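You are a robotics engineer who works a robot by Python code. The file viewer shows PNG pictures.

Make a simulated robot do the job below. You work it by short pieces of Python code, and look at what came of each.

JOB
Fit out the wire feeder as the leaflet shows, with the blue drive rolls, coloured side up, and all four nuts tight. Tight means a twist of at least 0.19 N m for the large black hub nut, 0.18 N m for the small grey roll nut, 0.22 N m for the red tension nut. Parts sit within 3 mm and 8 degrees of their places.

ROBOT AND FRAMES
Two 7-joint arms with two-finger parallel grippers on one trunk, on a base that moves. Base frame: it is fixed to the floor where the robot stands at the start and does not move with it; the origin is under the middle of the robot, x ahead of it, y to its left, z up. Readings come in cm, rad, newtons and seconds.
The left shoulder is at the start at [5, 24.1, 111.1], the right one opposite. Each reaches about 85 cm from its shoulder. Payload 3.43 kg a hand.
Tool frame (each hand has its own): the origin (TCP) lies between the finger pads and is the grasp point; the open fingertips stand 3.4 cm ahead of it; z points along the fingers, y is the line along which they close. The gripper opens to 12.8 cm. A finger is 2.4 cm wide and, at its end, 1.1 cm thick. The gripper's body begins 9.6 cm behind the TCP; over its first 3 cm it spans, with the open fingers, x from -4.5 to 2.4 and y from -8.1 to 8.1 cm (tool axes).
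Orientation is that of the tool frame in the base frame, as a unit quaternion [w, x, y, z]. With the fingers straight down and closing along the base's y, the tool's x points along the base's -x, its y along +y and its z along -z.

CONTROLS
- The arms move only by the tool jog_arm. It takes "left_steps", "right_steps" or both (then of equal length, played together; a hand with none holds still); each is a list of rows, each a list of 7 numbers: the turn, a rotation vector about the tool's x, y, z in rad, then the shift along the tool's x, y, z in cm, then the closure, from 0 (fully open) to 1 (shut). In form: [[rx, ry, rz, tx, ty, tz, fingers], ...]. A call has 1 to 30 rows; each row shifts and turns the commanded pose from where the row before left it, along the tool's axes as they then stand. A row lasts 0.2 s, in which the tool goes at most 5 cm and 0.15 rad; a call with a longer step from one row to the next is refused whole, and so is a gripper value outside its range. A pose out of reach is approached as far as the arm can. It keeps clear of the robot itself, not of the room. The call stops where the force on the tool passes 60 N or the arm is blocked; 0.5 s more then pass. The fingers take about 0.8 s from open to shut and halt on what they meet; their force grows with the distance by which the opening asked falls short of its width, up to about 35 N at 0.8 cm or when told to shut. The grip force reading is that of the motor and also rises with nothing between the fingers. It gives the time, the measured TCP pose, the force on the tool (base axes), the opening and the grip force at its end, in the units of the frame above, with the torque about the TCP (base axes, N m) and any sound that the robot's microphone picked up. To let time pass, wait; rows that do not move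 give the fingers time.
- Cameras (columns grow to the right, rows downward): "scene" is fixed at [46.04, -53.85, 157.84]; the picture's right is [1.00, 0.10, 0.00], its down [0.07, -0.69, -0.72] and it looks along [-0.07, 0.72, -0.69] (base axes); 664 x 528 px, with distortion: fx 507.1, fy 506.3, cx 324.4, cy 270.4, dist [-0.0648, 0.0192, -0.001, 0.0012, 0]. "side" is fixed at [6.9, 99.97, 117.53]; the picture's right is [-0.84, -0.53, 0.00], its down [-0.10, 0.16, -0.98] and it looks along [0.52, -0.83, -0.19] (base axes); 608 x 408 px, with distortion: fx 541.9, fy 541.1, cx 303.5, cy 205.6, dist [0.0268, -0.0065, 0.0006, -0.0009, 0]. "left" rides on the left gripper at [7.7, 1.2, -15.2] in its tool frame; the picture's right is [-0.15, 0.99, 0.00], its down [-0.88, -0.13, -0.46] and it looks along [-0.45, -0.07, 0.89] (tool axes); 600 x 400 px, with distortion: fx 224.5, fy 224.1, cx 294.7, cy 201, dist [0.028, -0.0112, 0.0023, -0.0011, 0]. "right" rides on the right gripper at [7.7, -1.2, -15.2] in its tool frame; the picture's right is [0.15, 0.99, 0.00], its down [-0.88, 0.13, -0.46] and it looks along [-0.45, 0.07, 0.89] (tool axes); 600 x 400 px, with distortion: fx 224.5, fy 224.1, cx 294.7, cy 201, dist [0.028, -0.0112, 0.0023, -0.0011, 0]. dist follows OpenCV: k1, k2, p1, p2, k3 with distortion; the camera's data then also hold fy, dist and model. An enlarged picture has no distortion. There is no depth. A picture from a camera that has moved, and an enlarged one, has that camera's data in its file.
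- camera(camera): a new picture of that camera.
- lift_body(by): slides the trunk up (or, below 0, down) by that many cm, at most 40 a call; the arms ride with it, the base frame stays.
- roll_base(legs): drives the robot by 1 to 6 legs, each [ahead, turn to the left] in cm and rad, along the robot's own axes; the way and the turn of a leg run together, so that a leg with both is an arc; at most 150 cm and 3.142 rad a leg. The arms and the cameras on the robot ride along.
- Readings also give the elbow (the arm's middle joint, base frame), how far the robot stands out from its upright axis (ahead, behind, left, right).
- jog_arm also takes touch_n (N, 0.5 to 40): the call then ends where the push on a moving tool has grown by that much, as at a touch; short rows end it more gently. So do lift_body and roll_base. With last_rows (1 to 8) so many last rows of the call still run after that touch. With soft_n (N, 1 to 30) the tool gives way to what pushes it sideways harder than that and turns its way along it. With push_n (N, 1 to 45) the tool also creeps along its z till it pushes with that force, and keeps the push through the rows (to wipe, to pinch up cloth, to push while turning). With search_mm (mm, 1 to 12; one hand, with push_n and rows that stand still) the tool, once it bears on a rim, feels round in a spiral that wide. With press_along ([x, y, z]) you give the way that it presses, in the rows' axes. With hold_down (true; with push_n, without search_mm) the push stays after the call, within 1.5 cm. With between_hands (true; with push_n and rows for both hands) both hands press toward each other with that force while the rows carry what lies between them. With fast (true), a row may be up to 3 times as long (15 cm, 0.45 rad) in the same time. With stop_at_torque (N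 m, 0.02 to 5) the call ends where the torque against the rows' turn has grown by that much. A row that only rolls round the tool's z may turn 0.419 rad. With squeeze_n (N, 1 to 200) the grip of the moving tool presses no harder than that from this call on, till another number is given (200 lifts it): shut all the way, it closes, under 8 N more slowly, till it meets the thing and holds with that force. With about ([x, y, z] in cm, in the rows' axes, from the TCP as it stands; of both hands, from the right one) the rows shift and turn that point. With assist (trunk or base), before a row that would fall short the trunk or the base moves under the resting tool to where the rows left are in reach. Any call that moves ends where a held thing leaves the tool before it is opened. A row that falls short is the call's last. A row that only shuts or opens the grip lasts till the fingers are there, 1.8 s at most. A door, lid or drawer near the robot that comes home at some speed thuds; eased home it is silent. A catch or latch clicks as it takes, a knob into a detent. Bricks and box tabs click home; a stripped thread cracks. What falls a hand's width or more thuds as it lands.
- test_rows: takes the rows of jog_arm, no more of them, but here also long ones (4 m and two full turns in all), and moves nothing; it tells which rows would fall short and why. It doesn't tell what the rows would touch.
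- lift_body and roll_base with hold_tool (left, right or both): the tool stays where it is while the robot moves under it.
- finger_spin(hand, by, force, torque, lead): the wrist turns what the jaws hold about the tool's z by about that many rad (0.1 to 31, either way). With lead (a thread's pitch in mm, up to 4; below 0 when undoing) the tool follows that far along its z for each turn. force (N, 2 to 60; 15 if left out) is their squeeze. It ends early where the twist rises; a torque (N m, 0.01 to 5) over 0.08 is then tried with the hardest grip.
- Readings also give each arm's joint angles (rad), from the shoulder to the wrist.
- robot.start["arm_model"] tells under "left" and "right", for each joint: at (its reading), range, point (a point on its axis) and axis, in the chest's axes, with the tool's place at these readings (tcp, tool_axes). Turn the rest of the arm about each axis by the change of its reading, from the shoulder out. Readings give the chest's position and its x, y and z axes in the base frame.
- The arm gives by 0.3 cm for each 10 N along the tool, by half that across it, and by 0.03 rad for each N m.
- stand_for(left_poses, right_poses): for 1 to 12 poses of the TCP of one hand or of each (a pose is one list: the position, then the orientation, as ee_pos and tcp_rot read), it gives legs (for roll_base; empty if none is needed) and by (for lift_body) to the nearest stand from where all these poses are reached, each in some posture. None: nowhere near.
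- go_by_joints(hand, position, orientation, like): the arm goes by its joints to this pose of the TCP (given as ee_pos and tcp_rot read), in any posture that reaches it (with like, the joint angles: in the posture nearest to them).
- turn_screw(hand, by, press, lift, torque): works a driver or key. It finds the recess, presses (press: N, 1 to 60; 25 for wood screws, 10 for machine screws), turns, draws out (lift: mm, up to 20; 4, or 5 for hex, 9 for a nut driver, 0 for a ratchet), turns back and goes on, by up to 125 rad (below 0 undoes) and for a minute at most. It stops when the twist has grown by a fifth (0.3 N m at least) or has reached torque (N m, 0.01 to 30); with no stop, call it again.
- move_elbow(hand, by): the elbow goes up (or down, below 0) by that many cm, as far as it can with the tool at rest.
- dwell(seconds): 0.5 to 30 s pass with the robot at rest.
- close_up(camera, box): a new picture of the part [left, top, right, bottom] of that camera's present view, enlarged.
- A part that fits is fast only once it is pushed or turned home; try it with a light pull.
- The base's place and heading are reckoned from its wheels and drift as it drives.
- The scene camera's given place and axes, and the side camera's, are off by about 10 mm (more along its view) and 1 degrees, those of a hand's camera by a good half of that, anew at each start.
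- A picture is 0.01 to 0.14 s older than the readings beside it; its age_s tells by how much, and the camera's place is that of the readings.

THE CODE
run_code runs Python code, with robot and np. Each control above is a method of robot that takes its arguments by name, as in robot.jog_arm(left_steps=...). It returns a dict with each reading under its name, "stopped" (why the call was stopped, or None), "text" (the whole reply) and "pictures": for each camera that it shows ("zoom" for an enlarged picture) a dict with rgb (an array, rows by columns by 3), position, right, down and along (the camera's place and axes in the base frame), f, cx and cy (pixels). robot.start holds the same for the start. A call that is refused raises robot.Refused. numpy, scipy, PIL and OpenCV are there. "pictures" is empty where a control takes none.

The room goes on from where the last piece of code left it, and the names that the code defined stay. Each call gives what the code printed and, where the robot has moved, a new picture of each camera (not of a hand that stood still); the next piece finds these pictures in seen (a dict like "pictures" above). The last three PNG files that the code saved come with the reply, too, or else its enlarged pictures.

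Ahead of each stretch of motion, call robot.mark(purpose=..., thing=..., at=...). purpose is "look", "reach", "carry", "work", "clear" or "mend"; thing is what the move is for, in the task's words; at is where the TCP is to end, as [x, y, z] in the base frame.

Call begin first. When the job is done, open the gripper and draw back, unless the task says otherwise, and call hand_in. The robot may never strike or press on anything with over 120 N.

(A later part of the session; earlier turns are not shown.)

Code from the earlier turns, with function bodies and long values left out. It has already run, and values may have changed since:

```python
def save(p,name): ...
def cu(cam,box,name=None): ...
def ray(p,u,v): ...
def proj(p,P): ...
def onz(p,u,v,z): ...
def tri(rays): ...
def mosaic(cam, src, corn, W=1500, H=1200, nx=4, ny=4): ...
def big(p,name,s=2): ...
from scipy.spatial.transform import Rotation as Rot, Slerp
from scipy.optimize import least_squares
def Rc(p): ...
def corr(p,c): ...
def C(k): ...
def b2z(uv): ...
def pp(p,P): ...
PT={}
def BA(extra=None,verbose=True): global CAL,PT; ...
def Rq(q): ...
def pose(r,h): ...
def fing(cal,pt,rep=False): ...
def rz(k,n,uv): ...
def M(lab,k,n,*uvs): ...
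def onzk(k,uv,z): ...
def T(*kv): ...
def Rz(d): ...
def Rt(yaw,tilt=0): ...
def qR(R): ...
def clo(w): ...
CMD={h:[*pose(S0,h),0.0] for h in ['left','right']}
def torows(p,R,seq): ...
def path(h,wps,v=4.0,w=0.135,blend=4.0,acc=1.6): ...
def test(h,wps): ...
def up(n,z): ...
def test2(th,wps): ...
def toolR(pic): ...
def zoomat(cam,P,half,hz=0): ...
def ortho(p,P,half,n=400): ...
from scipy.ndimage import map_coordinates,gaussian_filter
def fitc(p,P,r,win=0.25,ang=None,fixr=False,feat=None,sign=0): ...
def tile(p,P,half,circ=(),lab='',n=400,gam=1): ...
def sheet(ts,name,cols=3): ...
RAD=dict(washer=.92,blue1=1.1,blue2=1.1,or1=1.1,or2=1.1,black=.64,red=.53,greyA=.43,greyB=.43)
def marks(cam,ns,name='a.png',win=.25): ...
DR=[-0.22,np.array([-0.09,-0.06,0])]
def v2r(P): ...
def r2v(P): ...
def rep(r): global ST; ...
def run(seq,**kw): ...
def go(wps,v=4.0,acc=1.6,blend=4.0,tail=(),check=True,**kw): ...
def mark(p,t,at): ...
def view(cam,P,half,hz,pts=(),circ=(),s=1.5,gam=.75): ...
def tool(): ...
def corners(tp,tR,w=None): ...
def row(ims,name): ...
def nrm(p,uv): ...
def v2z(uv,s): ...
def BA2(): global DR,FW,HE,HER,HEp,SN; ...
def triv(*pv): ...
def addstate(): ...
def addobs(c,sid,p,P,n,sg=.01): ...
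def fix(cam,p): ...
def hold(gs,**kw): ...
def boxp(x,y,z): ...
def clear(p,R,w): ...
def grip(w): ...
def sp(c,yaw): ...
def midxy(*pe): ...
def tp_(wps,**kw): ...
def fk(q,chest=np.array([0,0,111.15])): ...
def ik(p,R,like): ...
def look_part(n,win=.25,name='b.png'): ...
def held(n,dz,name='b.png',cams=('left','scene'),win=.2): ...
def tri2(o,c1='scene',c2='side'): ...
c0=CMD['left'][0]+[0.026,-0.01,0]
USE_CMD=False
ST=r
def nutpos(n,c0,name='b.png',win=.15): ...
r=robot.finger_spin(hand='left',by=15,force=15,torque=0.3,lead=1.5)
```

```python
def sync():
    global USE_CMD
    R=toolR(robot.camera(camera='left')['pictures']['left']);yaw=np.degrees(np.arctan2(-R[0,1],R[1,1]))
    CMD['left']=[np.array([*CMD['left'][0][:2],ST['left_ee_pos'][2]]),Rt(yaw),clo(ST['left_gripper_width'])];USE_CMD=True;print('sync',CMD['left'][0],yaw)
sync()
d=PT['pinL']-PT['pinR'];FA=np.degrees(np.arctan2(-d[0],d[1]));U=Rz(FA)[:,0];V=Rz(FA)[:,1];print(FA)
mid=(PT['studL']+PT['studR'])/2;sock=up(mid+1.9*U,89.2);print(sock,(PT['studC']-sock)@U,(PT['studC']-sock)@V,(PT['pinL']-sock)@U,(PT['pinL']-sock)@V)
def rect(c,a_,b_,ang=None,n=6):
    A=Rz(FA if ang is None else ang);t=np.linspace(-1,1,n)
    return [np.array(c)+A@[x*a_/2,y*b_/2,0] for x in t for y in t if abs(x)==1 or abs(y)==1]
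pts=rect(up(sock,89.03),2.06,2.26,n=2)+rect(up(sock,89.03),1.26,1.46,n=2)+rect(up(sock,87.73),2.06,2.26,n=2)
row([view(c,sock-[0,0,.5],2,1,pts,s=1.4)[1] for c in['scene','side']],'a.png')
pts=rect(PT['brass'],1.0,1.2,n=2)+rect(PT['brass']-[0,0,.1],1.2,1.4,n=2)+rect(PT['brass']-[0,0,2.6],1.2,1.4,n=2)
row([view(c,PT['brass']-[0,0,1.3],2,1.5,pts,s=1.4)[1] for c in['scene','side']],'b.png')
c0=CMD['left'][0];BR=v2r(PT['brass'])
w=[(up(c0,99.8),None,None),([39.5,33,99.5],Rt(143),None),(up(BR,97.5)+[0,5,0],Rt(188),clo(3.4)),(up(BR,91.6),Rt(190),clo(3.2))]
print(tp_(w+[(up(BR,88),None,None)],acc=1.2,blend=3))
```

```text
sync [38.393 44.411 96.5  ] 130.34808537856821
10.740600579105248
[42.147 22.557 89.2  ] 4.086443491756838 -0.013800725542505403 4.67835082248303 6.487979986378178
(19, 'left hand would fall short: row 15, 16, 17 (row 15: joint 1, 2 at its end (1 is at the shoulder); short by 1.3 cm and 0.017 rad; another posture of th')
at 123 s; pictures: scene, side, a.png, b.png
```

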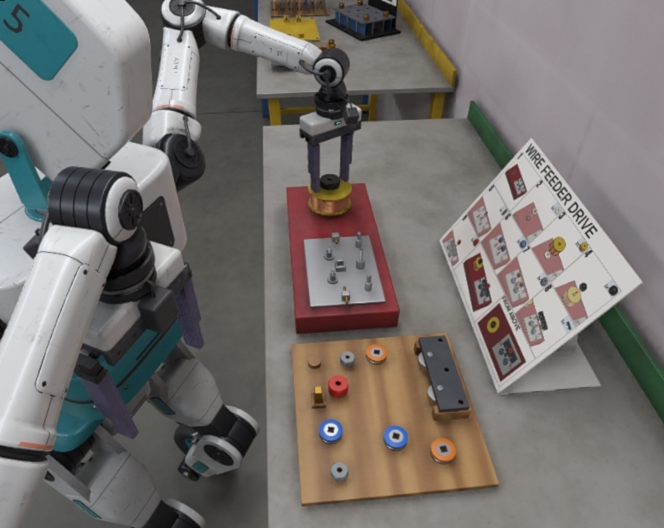

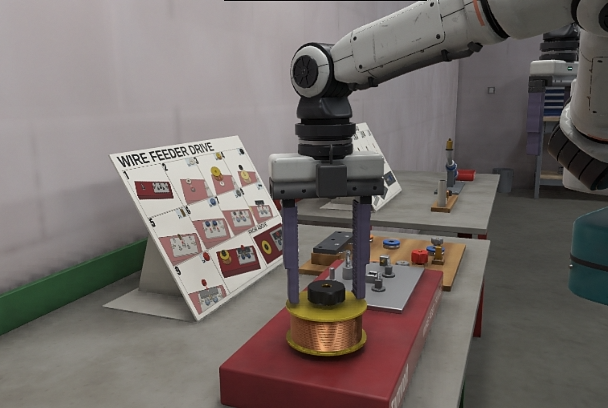

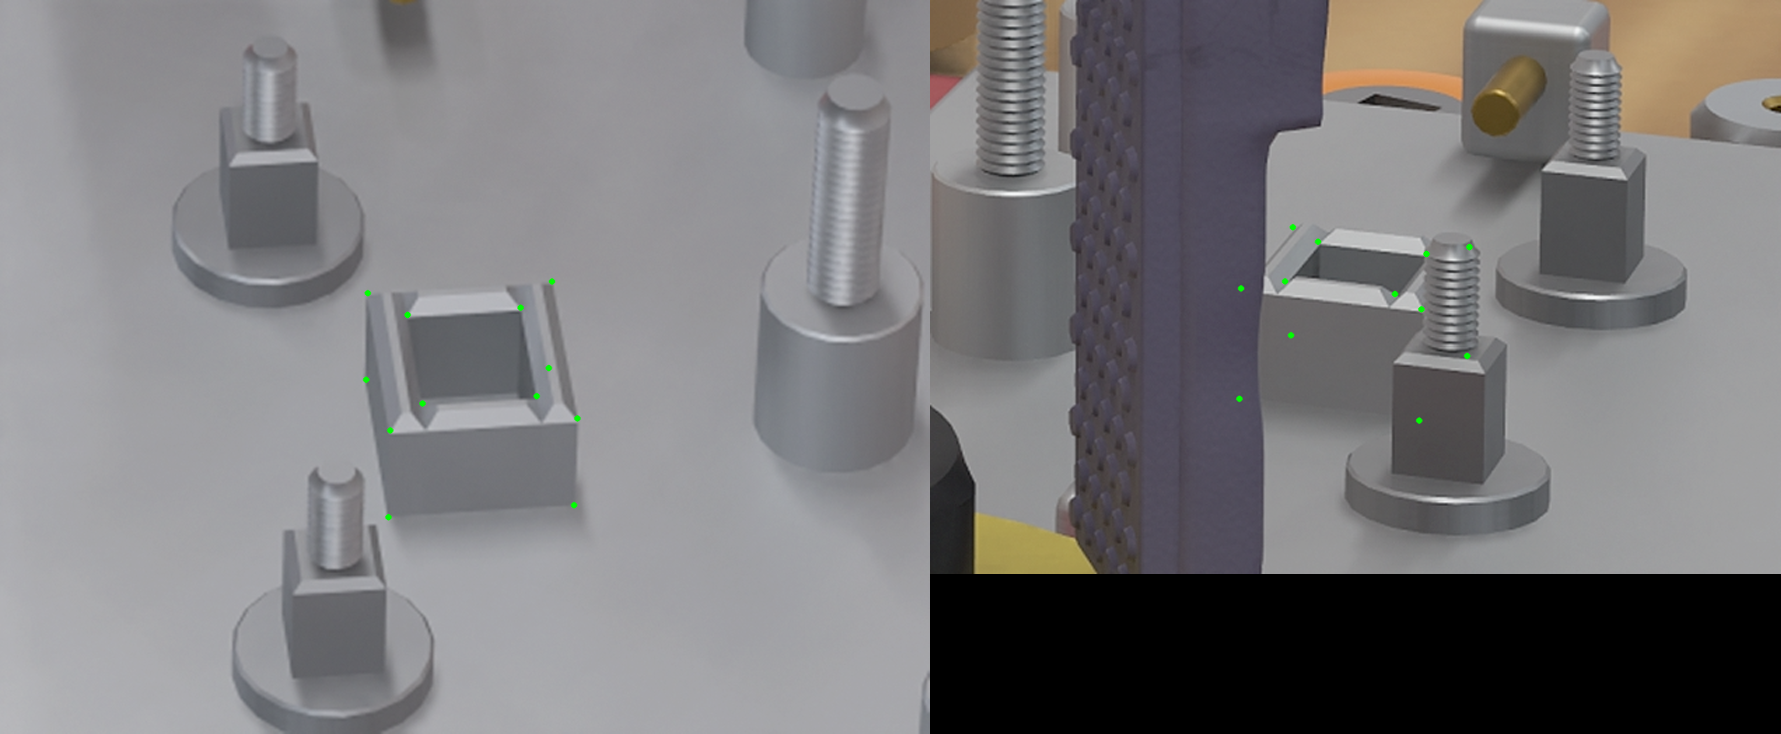

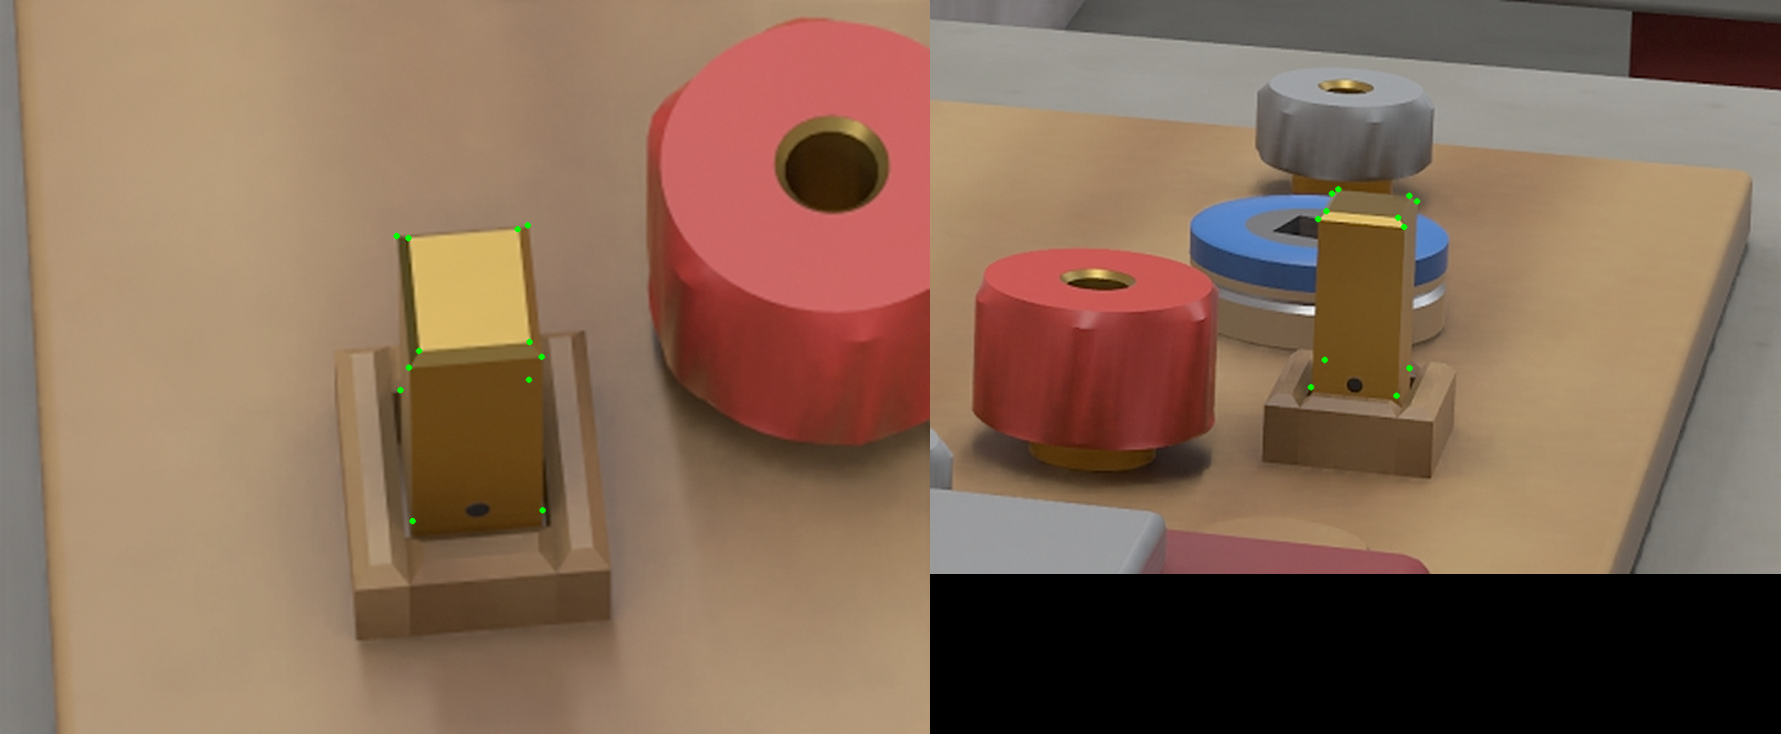

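```python
print(ST['left_elbow'])
mark('reach','brass wire guide',up(BR,88.3))
r=robot.move_elbow(hand='left',by=float(110-ST['left_elbow'][2]));rep(r);print(r['left_elbow'])
YB=190.74+DR[0]
w=[(up(c0,99.6),None,None),([39.5,33,99],Rt(143),None),(up(BR,97.5)+[0,5,0],Rt(188),clo(3.4)),(up(BR,91.6),Rt(YB),clo(3.2))]
print(tp_(w+[(up(BR,88),None,None)],acc=1.2,blend=3))
r=go(w,acc=1.2,blend=3)
p=zoomat('left',PT['brass'],2.2);sheet([tile(p,PT['brass'],1.5,[(q,.02) for q in rect(PT['brass'],1,1.2,n=2)],'left',n=600,gam=.7)],'b.png',1)
```

```text
[9.3, 47.94, 126.94]
t 125.3 stop: None | pos [38.39 44.48 96.48] err [-0.003  0.069 -0.02 ] roterr(deg) [-0.216  0.352  0.11 ] 
  F [-0.1, -0.3, -0.9] T [0.03, 0.02, 0.02] w 6.99 gf 0.0 q [1.716, 1.97, -1.363, 2.005, -1.471, 1.906, -0.513] chest [0.0, 0.05, 111.23]
[10.97, 52.82, 110.31]
(19, 'every row is in reach')
t 129.4 stop: None | pos [40.28 -6.29 91.8 ] err [-0.242  0.114  0.2  ] roterr(deg) [-0.01   0.114  0.003] 
  F [-0.5, -0.4, -1.1] T [-0.01, -0.02, -0.01] w 3.19 gf 0.1 q [1.627, 0.436, -1.497, 1.85, -1.492, 1.651, 1.908] chest [-0.01, 0.01, 111.0]
  > left joints allow a turn about the tool's z of: [4.887, -1.047]
at 129 s; pictures: scene, left, side, b.png
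```

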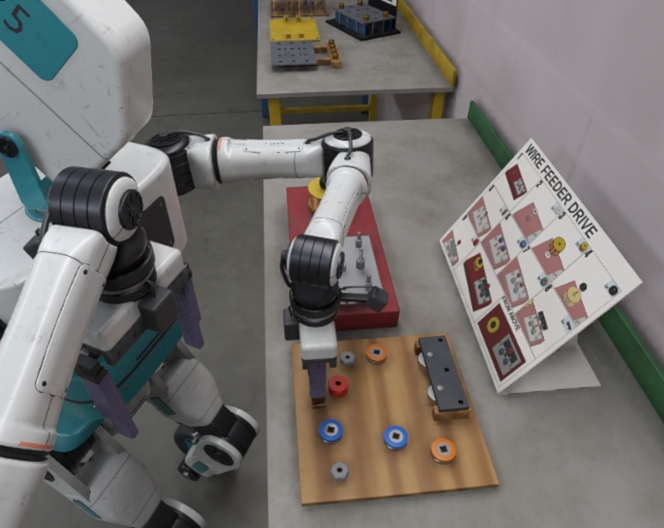

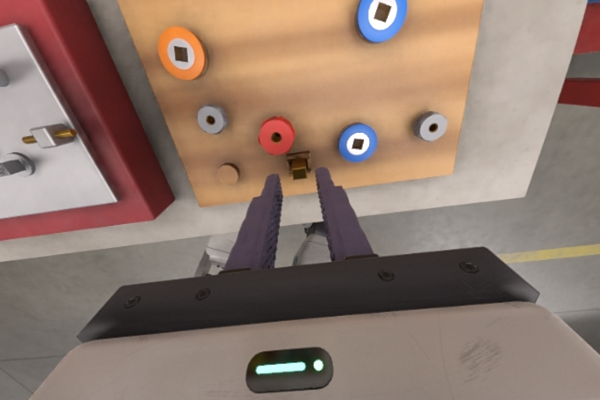

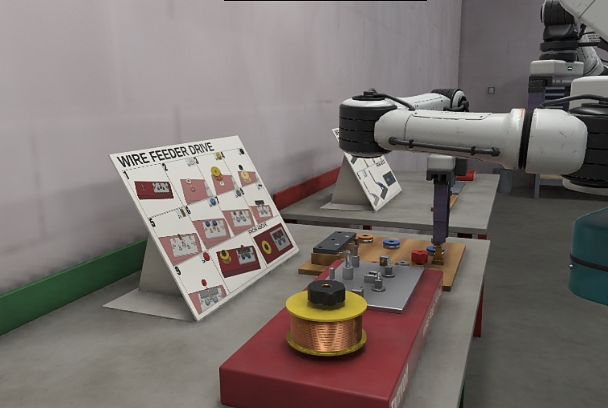

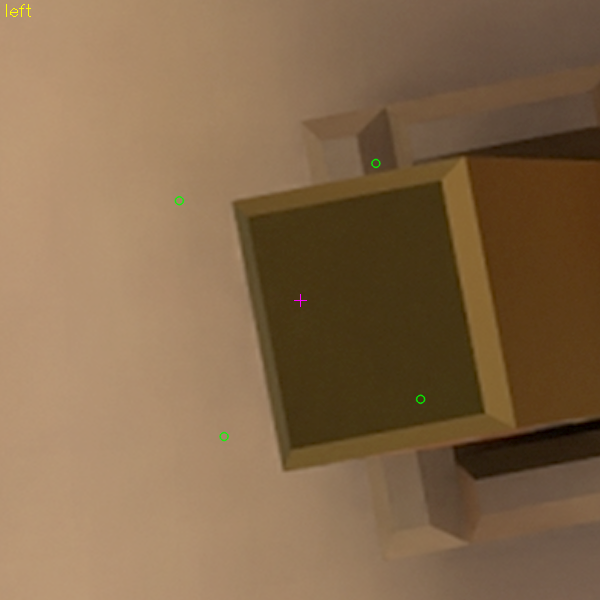

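```python
RAD.update(studL=.2,studR=.2,studC=.29,pinL=.28,pinR=.28,hL=.44,hC=.44,hR=.44)
def locate(ns,apply=True,win=.35,name='a.png',guess=None):
    ts=[];obs=[]
    for n in ns:
        p=zoomat('left',PT[n],max(1.6,RAD[n]+1));g=PT[n]+(0 if guess is None else np.array([*guess,0]))
        c,r_,q=fitc(p,g,RAD[n],min(win,RAD[n]*.6));ts.append(tile(p,PT[n],RAD[n]+.7,[(c,r_)],n,n=300,gam=.8))
        if q>.55 and abs(r_/RAD[n]-1)<.12: obs.append((n,p,ray(p,*pp(p,c)[0][0])[1]))
        else: print('skip',n,r_,q)
    sheet(ts,name,6);tp=obs[0][1]['tp']
    def f(x):
        A=Rot.from_rotvec(np.radians(x[3:])).as_matrix();r=[]
        for n,p,d in obs:
            o=tp+x[:3]+A@(p['position']-tp);r+=list(np.cross(PT[n]-o,A@d)/.012)
        return np.array(r+list(x[3:]/.15)+list(x[:3]/.3))
    s=least_squares(f,np.zeros(6));print('tool offset',s.x[:3],'rot',s.x[3:],'rms mm',round(float(np.sqrt(np.mean(s.fun[:-6]**2))*.12),2))
    Ract=Rot.from_rotvec(np.radians(s.x[3:])).as_matrix()@obs[0][1]['tR']
    print('rot vs cmd',np.degrees(Rot.from_matrix(Rz(DR[0])@Ract@CMD['left'][1].T).as_rotvec()))
    if apply: CMD['left'][0]=v2r(tp+s.x[:3])
    return s.x
x=locate(['red','blue1','greyA','greyB','or1','blue2'],guess=(.25,-.07))
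```

```text
tool offset [-0.259  0.09   0.167] rot [ 0.059  0.005 -0.044] rms mm 0.02
rot vs cmd [ 0.048  0.195 -0.145]
at 129 s; pictures: a.png
```

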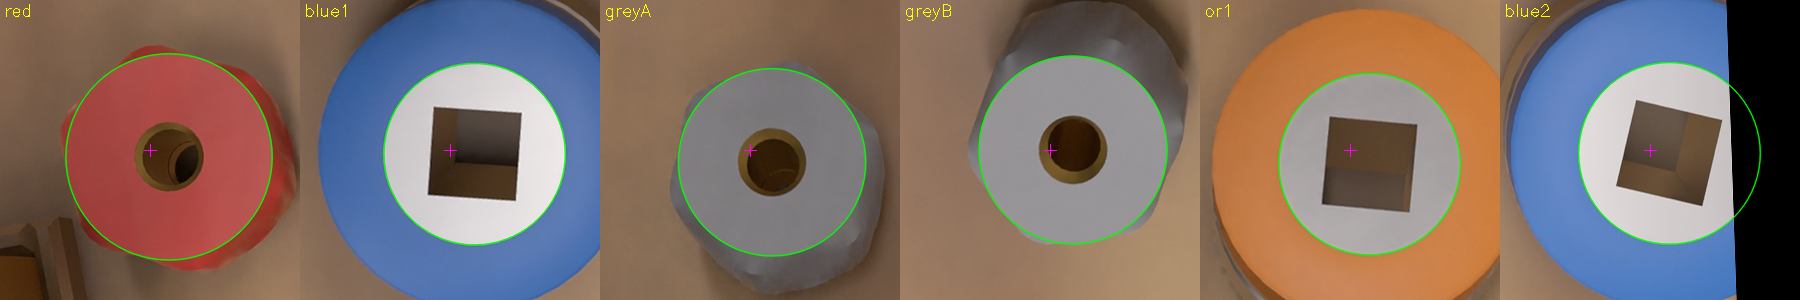

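```python
r=go([(up(BR,90.5),None,clo(2.8)),(up(BR,88.45),Rt(YB),clo(2.6))],v=1.5,acc=.7,blend=.5,tail=[1,1],squeeze_n=25)
x=locate(['red','blue1','greyA','greyB','or1'])
tp,tR=tool();print(tp-PT['brass'])
p=zoomat('left',PT['brass'],2.2);sheet([tile(p,PT['brass'],1.5,[(q,.02) for q in rect(PT['brass'],1,1.2,n=2)],'left',n=600,gam=.7)],'b.png',1)
```

```text
t 131.9 stop: None | pos [40.55 -6.3  88.35] err [ 0.028  0.104 -0.1  ] roterr(deg) [-0.125  0.104  0.003] 
  F [-0.6, 0.3, 0.3] T [0.01, 0.0, 0.02] w 1.3 gf 23.3 q [1.571, 0.44, -1.539, 1.854, -1.56, 1.6, 1.901] chest [-0.01, 0.01, 111.0]
  > left joints allow a turn about the tool's z of: [4.887, -1.047]
tool offset [-0.036  0.058  0.019] rot [-0.033  0.03  -0.049] rms mm 0.02
rot vs cmd [-0.107  0.108 -0.077]
[-0.036  0.058  1.719]
at 132 s; pictures: scene, left, side, a.png, b.png
```

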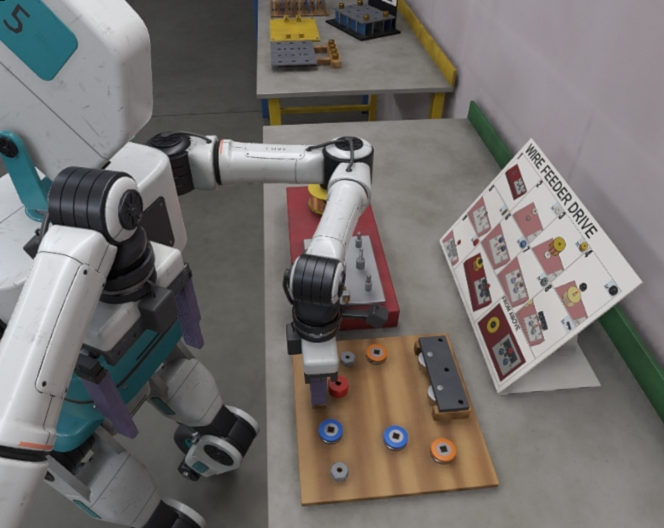

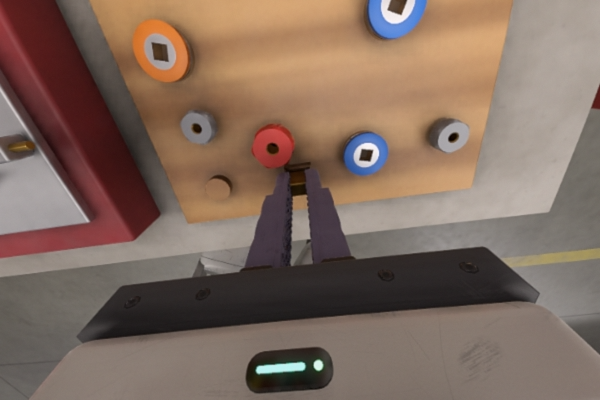

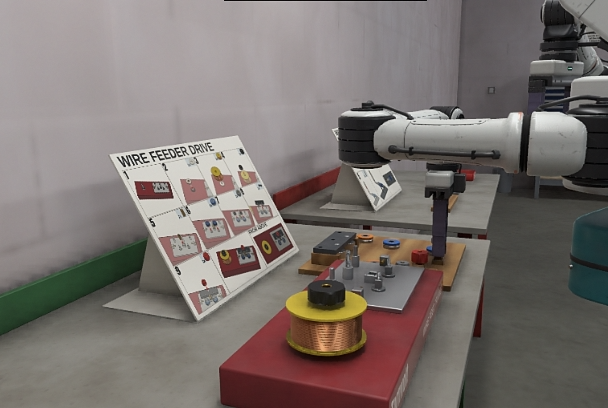

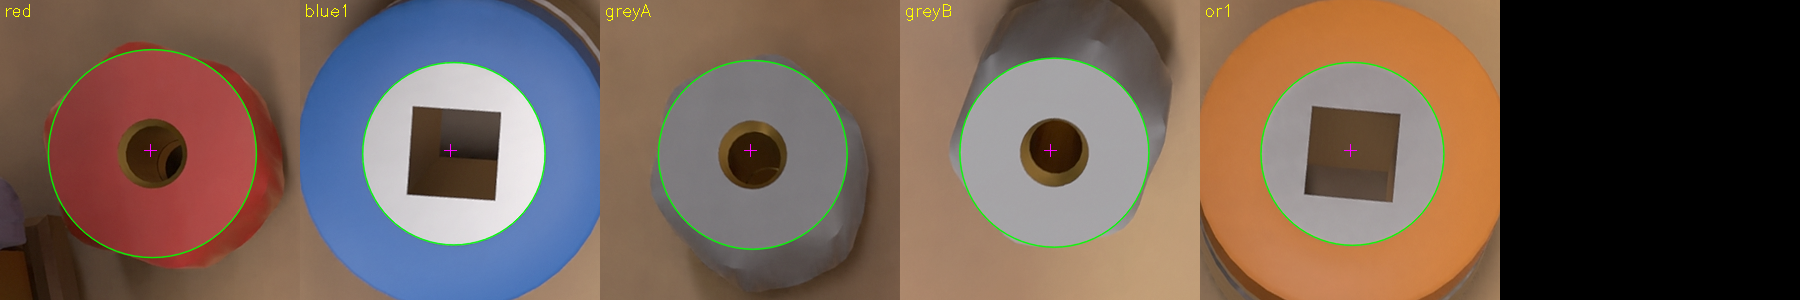

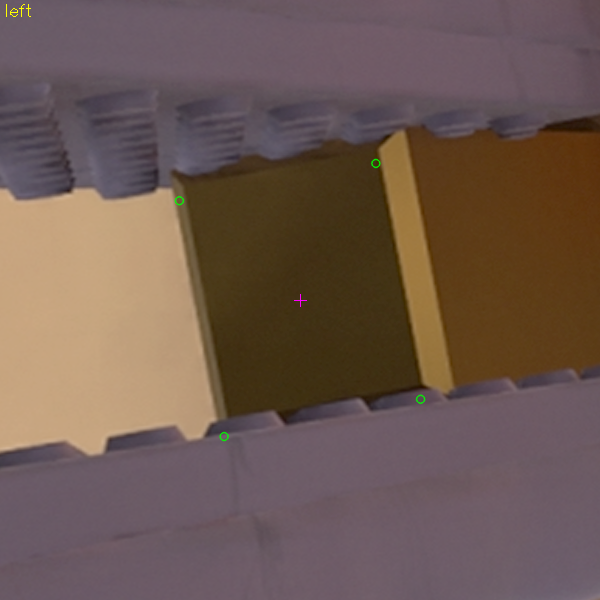

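```python
c0=CMD['left'][0];SK=v2r(sock-[.056,.02,0])
mark('carry','brass wire guide',up(SK,93.07))
r=go([(up(c0,98),None,1),(up(SK,98.5),None,1),(up(SK,95.15),None,1)],blend=5,acc=1.2)
x=locate(['studL','studR','studC','pinL','pinR'])
tp,tR=tool();bt=tp+[.056,.02,-1.72];print(bt-sock)
pts=rect(bt,1.0,1.2,n=2)+rect(bt-[0,0,3.5],1.2,1.4,n=2)
row([view(c,bt-[0,0,2.3],2,2.5,pts,s=1)[1] for c in['scene','side','left']],'b.png')
```

```text
t 135.2 stop: None | pos [42.27 22.18 94.98] err [ 0.069 -0.107 -0.17 ] roterr(deg) [-0.125  0.104  0.117] 
  F [1.1, -0.2, -0.3] T [0.0, -0.03, 0.01] w 1.3 gf 22.6 q [1.618, 1.389, -1.342, 2.201, -1.396, 1.787, 1.321] chest [0.02, 0.13, 111.14]
  > left joints allow a turn about the tool's z of: [4.189, -1.571]
skip studL 0.1817559745203839 0.4222222222222222
skip pinL 0.3696246546570862 0.5444444444444444
tool offset [ 0.074 -0.185 -0.018] rot [-0.006 -0.042 -0.049] rms mm 0.02
rot vs cmd [ 0.029  0.121 -0.107]
[ 0.074 -0.185  4.212]
at 135 s; pictures: scene, left, side, a.png, b.png
```

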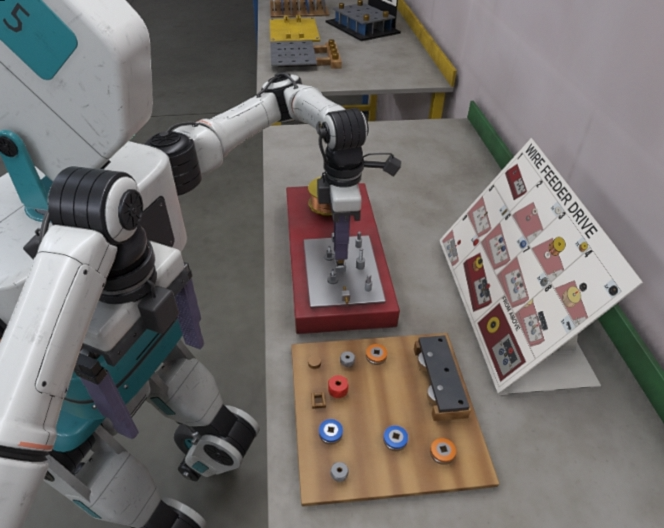

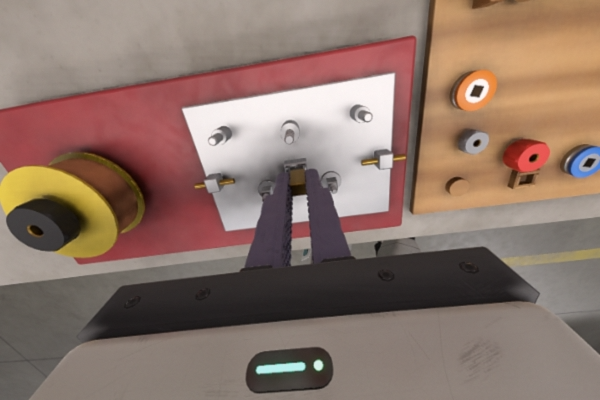

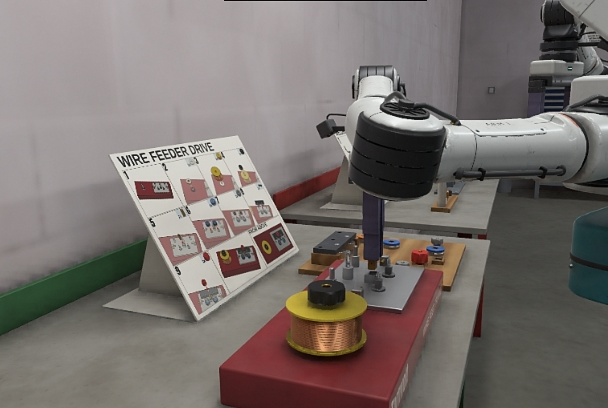

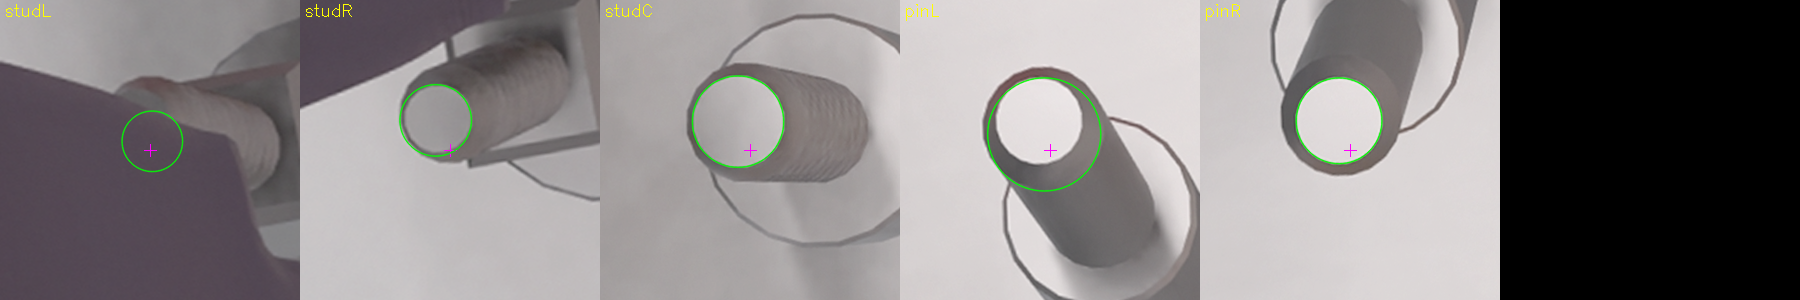

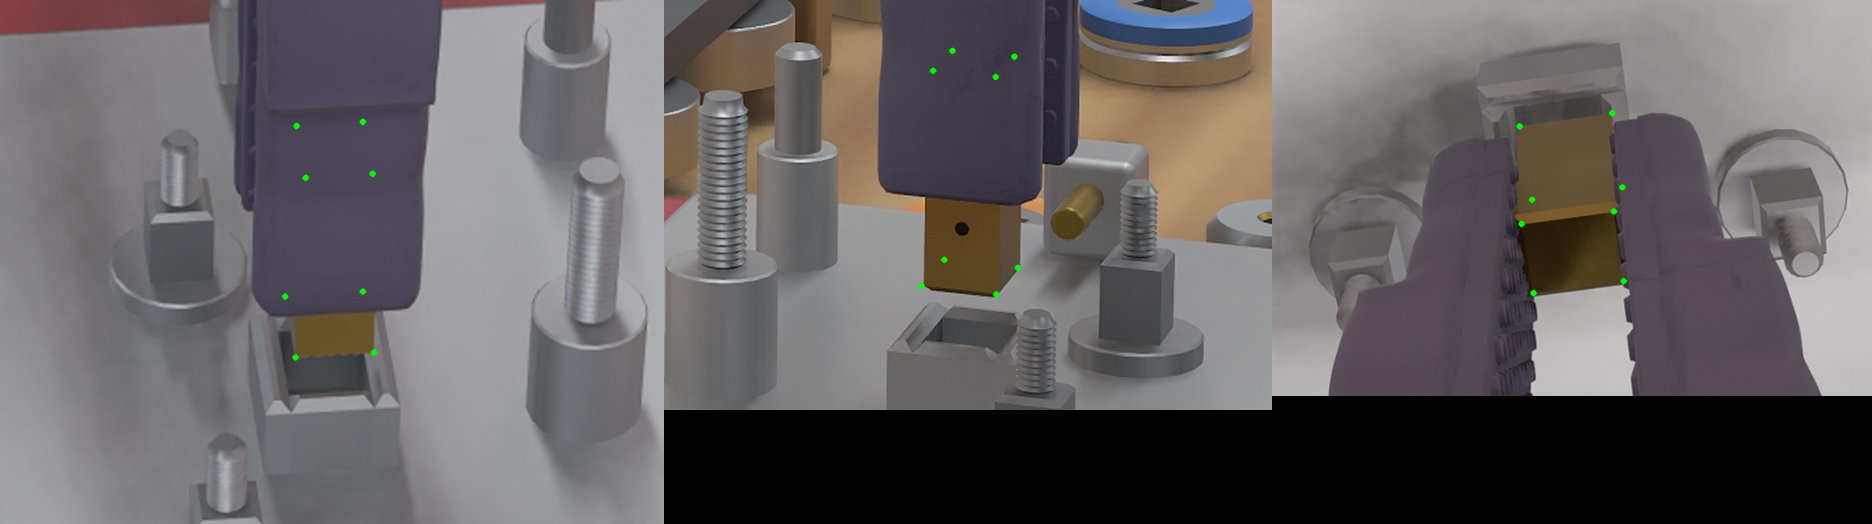

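```python
SK2=SK+[0.01,.03,0]
def ins(xy,z1,z2,R=None,v=.3,touch=8):
    R=CMD['left'][1] if R is None else R
    seq=[(up(xy,z1),R,1)];n=int(np.ceil((z1-z2)/v))
    seq+=[(up(xy,z1+(z2-z1)*(i+1)/n),R,1) for i in range(n)]
    r=run(seq,touch_n=touch)
    if r['stopped']: CMD['left'][0][2]=r['left_ee_pos'][2]
    return r
r=ins(SK2,95.0,92.85,touch=7)
x=locate(['studR','studC','pinL','pinR'])
tp,tR=tool();bt=tp+[.056,.02,-1.72];print(bt,bt-sock)
pts=rect(bt,1.0,1.2,n=2)
row([view(c,bt-[0,0,1.5],2,2.5,pts,s=1)[1] for c in['scene','side','left']],'b.png')
```

```text
t 137.2 stop: None | pos [42.13 22.51 93.02] err [-0.081  0.193  0.17 ] roterr(deg) [0.    0.    0.117] 
  F [-0.5, -0.1, 5.4] T [0.01, 0.05, 0.0] w 1.3 gf 22.8 q [1.569, 1.412, -1.367, 2.22, -1.447, 1.731, 1.307] chest [-0.03, 0.11, 111.15]
  > left joints allow a turn about the tool's z of: [4.189, -1.571]
tool offset [0.025 0.009 0.218] rot [ 0.025 -0.053 -0.081] rms mm 0.02
rot vs cmd [ 0.019 -0.005 -0.047]
[42.182 22.596 91.348] [0.035 0.039 2.148]
at 137 s; pictures: scene, left, side, a.png, b.png
```

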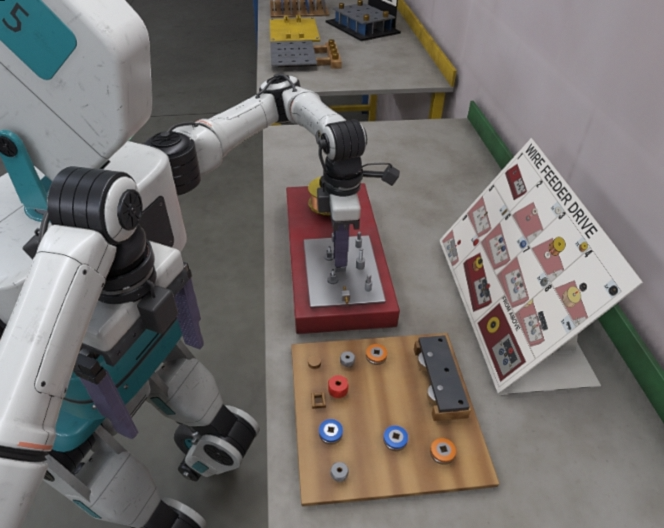

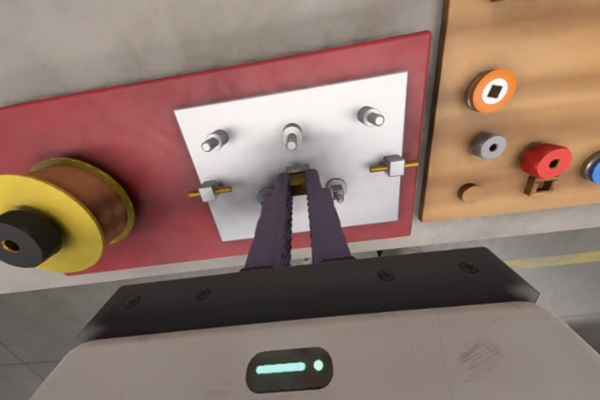

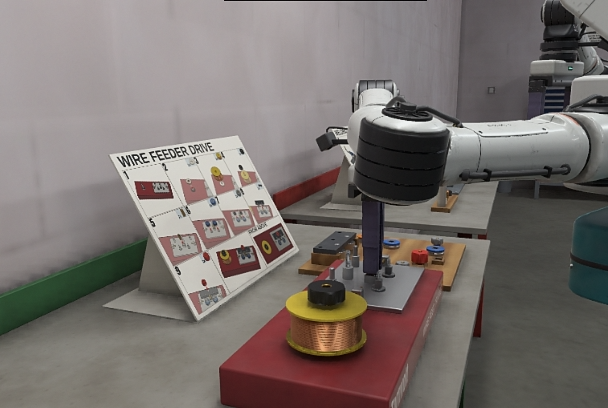

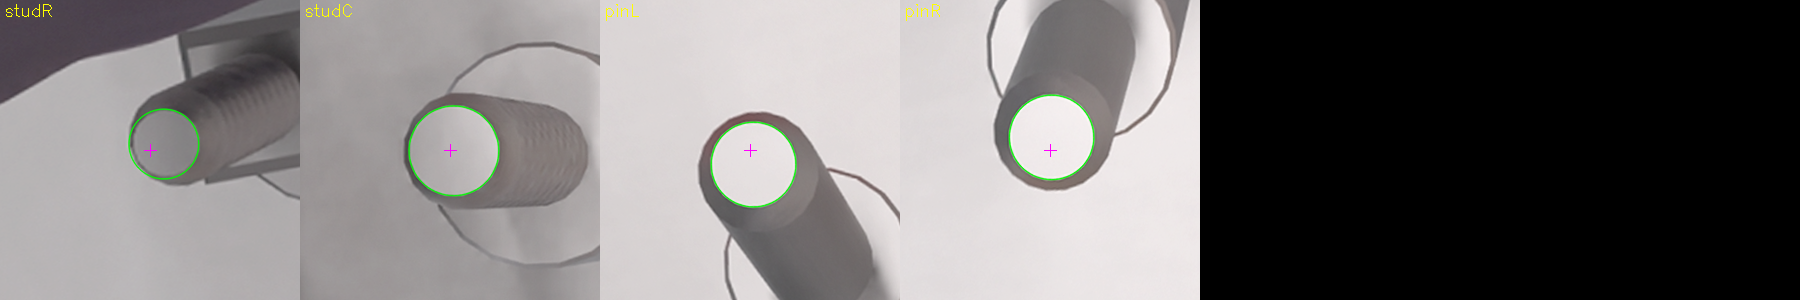

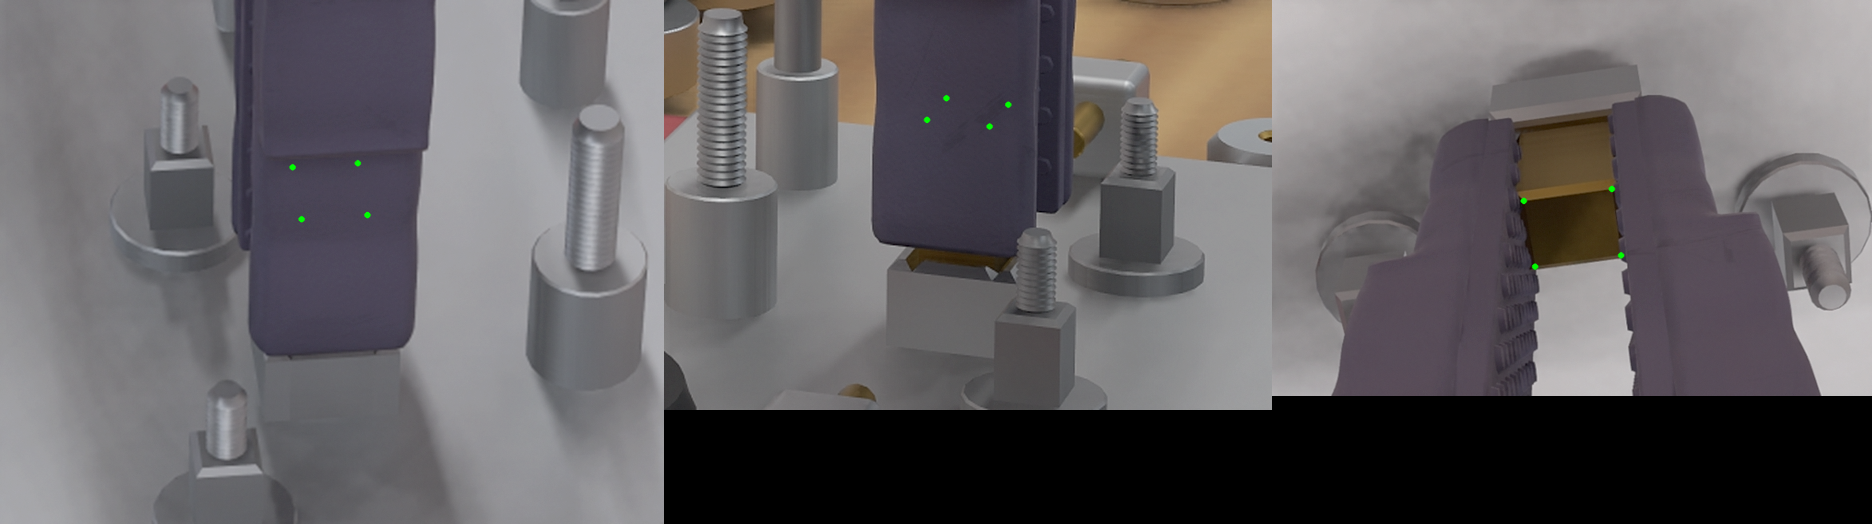

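```python
CMD['left'][0][2]-=.18;c0=CMD['left'][0].copy()
mark('clear','brass wire guide',up(c0,98))
hold([clo(2.4)])
B1=v2r(PT['blue1'])
mark('reach','blue drive roll',up(B1,86.8))
r=go([(up(c0,98.5),None,clo(2.6)),(up(B1,97)+[0,5,0],Rt(90),clo(5.6)),(up(B1,90),Rt(86.2),clo(5.6))],blend=4,acc=1.2)
x=locate(['blue1','blue2','greyB','or2'],win=.3)
def fitsq(p,P,side,ang,win=.12):
    im=gaussian_filter(np.asarray(p['rgb']).astype(float).mean(2),.7);x=np.array([P[0],P[1],ang,side],float)
    for w in(win,win/2):
        E=[];K=[]
        for k in range(4):
            A=Rz(x[2]+90*k)
            for t in np.linspace(-.36,.36,15)*side:
                ds=np.arange(-w,w,.004)+x[3]/2;W=np.array([x[0],x[1],P[2]])+ds[:,None]*A[:,0]+t*A[:,1];uv,_=pp(p,W)
                g=np.gradient(map_coordinates(im,[uv[:,1],uv[:,0]],order=3,prefilter=False));E.append(W[abs(g).argmax(),:2]);K.append(k)
        E=np.array(E);K=np.array(K)
        f=lambda x:(E[:,0]-x[0])*np.cos(np.radians(x[2]+90*K))+(E[:,1]-x[1])*np.sin(np.radians(x[2]+90*K))-x[3]/2
        s=least_squares(f,x,loss='cauchy',f_scale=.01);x=s.x
    return x,float(np.mean(abs(s.fun)<.015))
for n,a_ in[('blue1',86.4),('blue2',77)]:
    for c in['left','scene']: print(n,c,fitsq(zoomat(c,PT[n],2),PT[n],1.06,a_),PT[n])
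```

```text
t 138.4 stop: None | pos [42.14 22.51 93.02] err [-0.096  0.184  0.132] roterr(deg) [-0.125  0.104  0.117] 
  F [0.8, 0.0, -1.0] T [0.0, -0.01, 0.0] w 2.44 gf 0.0 q [1.569, 1.41, -1.365, 2.218, -1.445, 1.733, 1.307] chest [0.01, 0.13, 111.14]
  > left joints allow a turn about the tool's z of: [4.189, -1.571]
t 142.8 stop: None | pos [ 42.98 -12.01  90.06] err [-0.113  0.176  0.06 ] roterr(deg) [-0.068  0.407  0.073] 
  F [0.5, 0.2, -0.4] T [0.05, -0.03, 0.06] w 5.62 gf 0.1 q [1.562, 0.258, -1.482, 1.581, -1.573, 1.656, -0.005] chest [0.02, 0.13, 111.11]
  > left joints allow a turn about the tool's z of: [2.967, -2.967]
tool offset [-0.156  0.166  0.016] rot [ 0.002  0.028 -0.127] rms mm 0.02
rot vs cmd [-0.026  0.327 -0.017]
blue1 left (array([ 43.168, -11.934,  86.221,   1.066]), 1.0) [ 43.165 -11.931  84.544]
blue1 scene (array([ 43.165, -11.931,  85.953,   1.065]), 1.0) [ 43.165 -11.931  84.544]
blue2 left (array([ 53.47 , -12.112,  76.861,   1.067]), 1.0) [ 53.469 -12.129  84.544]
blue2 scene (array([ 53.469, -12.134,  76.698,   1.066]), 1.0) [ 53.469 -12.129  84.544]
at 143 s; pictures: scene, left, side, a.png
```

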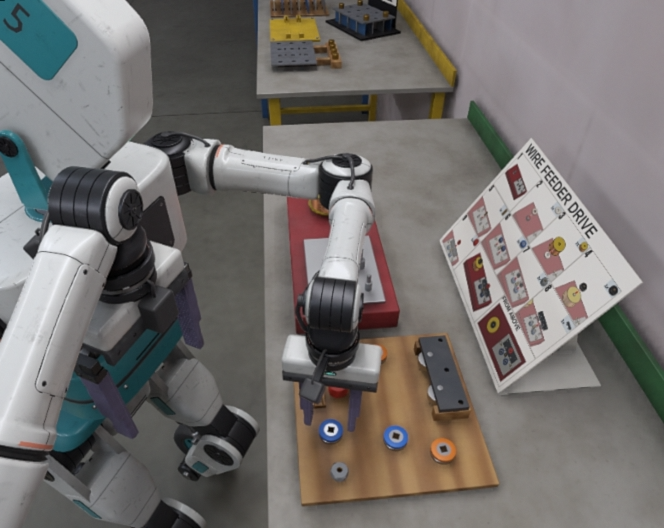

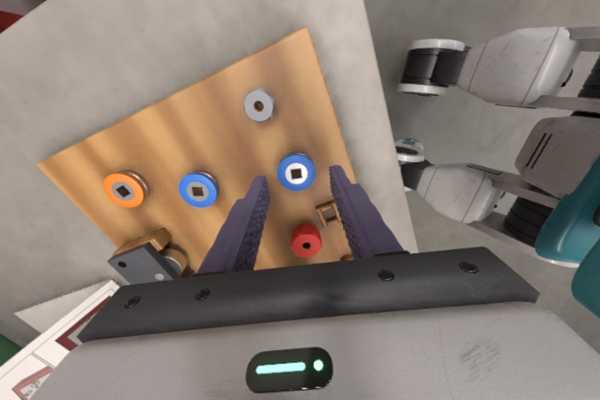

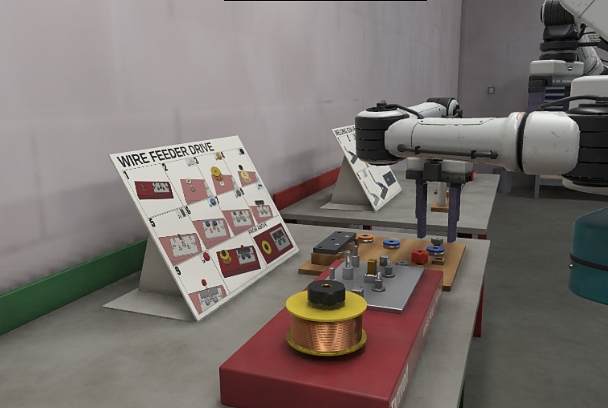

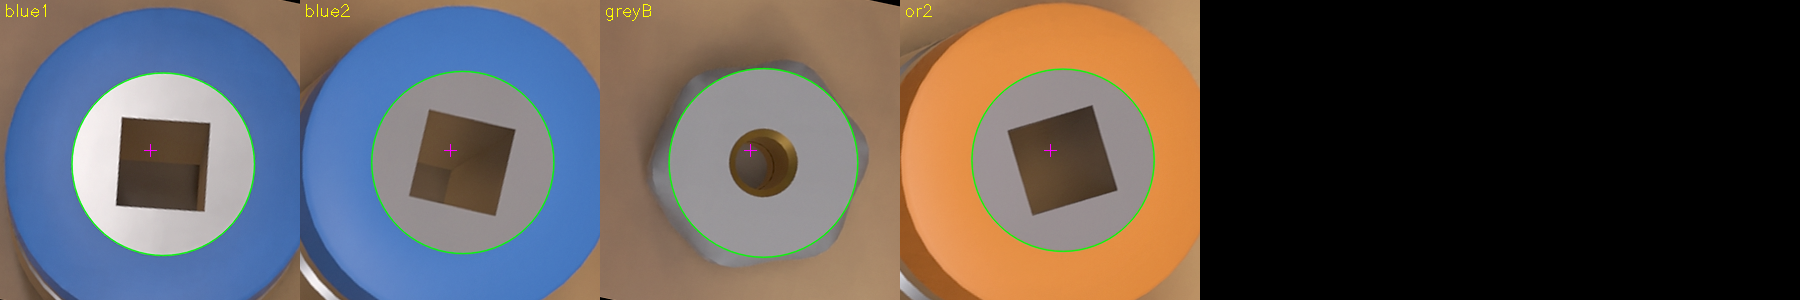

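```python
def rotfix(deg): CMD['left'][1]=Rot.from_rotvec(np.radians(deg)).as_matrix()@CMD['left'][1]
rotfix([0,.22,0])
r=go([(up(B1+[.02,-.03,0],88.8),Rt(85.8),clo(5.3)),(up(B1+[.02,-.03,0],86.8),Rt(85.8),clo(5.0))],v=1.5,acc=.7,blend=.5,tail=[1,1],squeeze_n=25)
def rollin(dz=2.26):
    tp,tR=tool();c0=tp+tR[:,2]*dz;yaw=np.degrees(np.arctan2(-tR[0,1],tR[1,1]));p=zoomat('left',c0,2.2)
    c_,r_,q=fitc(p,c0,1.1,.25);s,q2=fitsq(p,c_,1.066,yaw);print('roll',c_,'in tool',tR.T@(c_-tp),'r',round(r_,3),q,'square',s,q2,'yaw',round(yaw,2));return c_,s[2],yaw
x=locate(['blue2','greyB','or2','red'],win=.3)
rollin(tool()[0][2]-84.544);
```

```text
t 145.1 stop: None | pos [ 43.22 -12.26  86.79] err [ 0.107 -0.044 -0.01 ] roterr(deg) [ 0.     0.    -0.096] 
  F [0.6, 0.7, 0.2] T [-0.03, 0.02, 0.01] w 3.71 gf 22.8 q [1.515, 0.253, -1.52, 1.573, -1.625, 1.607, -0.019] chest [0.01, 0.13, 111.11]
  > left joints allow a turn about the tool's z of: [2.967, -2.967]
tool offset [-0.001 -0.054  0.185] rot [ 0.098  0.129 -0.066] rms mm 0.04
rot vs cmd [ 0.042  0.238 -0.162]
roll [ 43.198 -11.897  84.544] in tool [-0.121 -0.01   2.44 ] r 1.101 1.0 square [ 43.197 -11.902  86.25    1.071] 1.0 yaw 86.01
at 145 s; pictures: scene, left, side, a.png
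```

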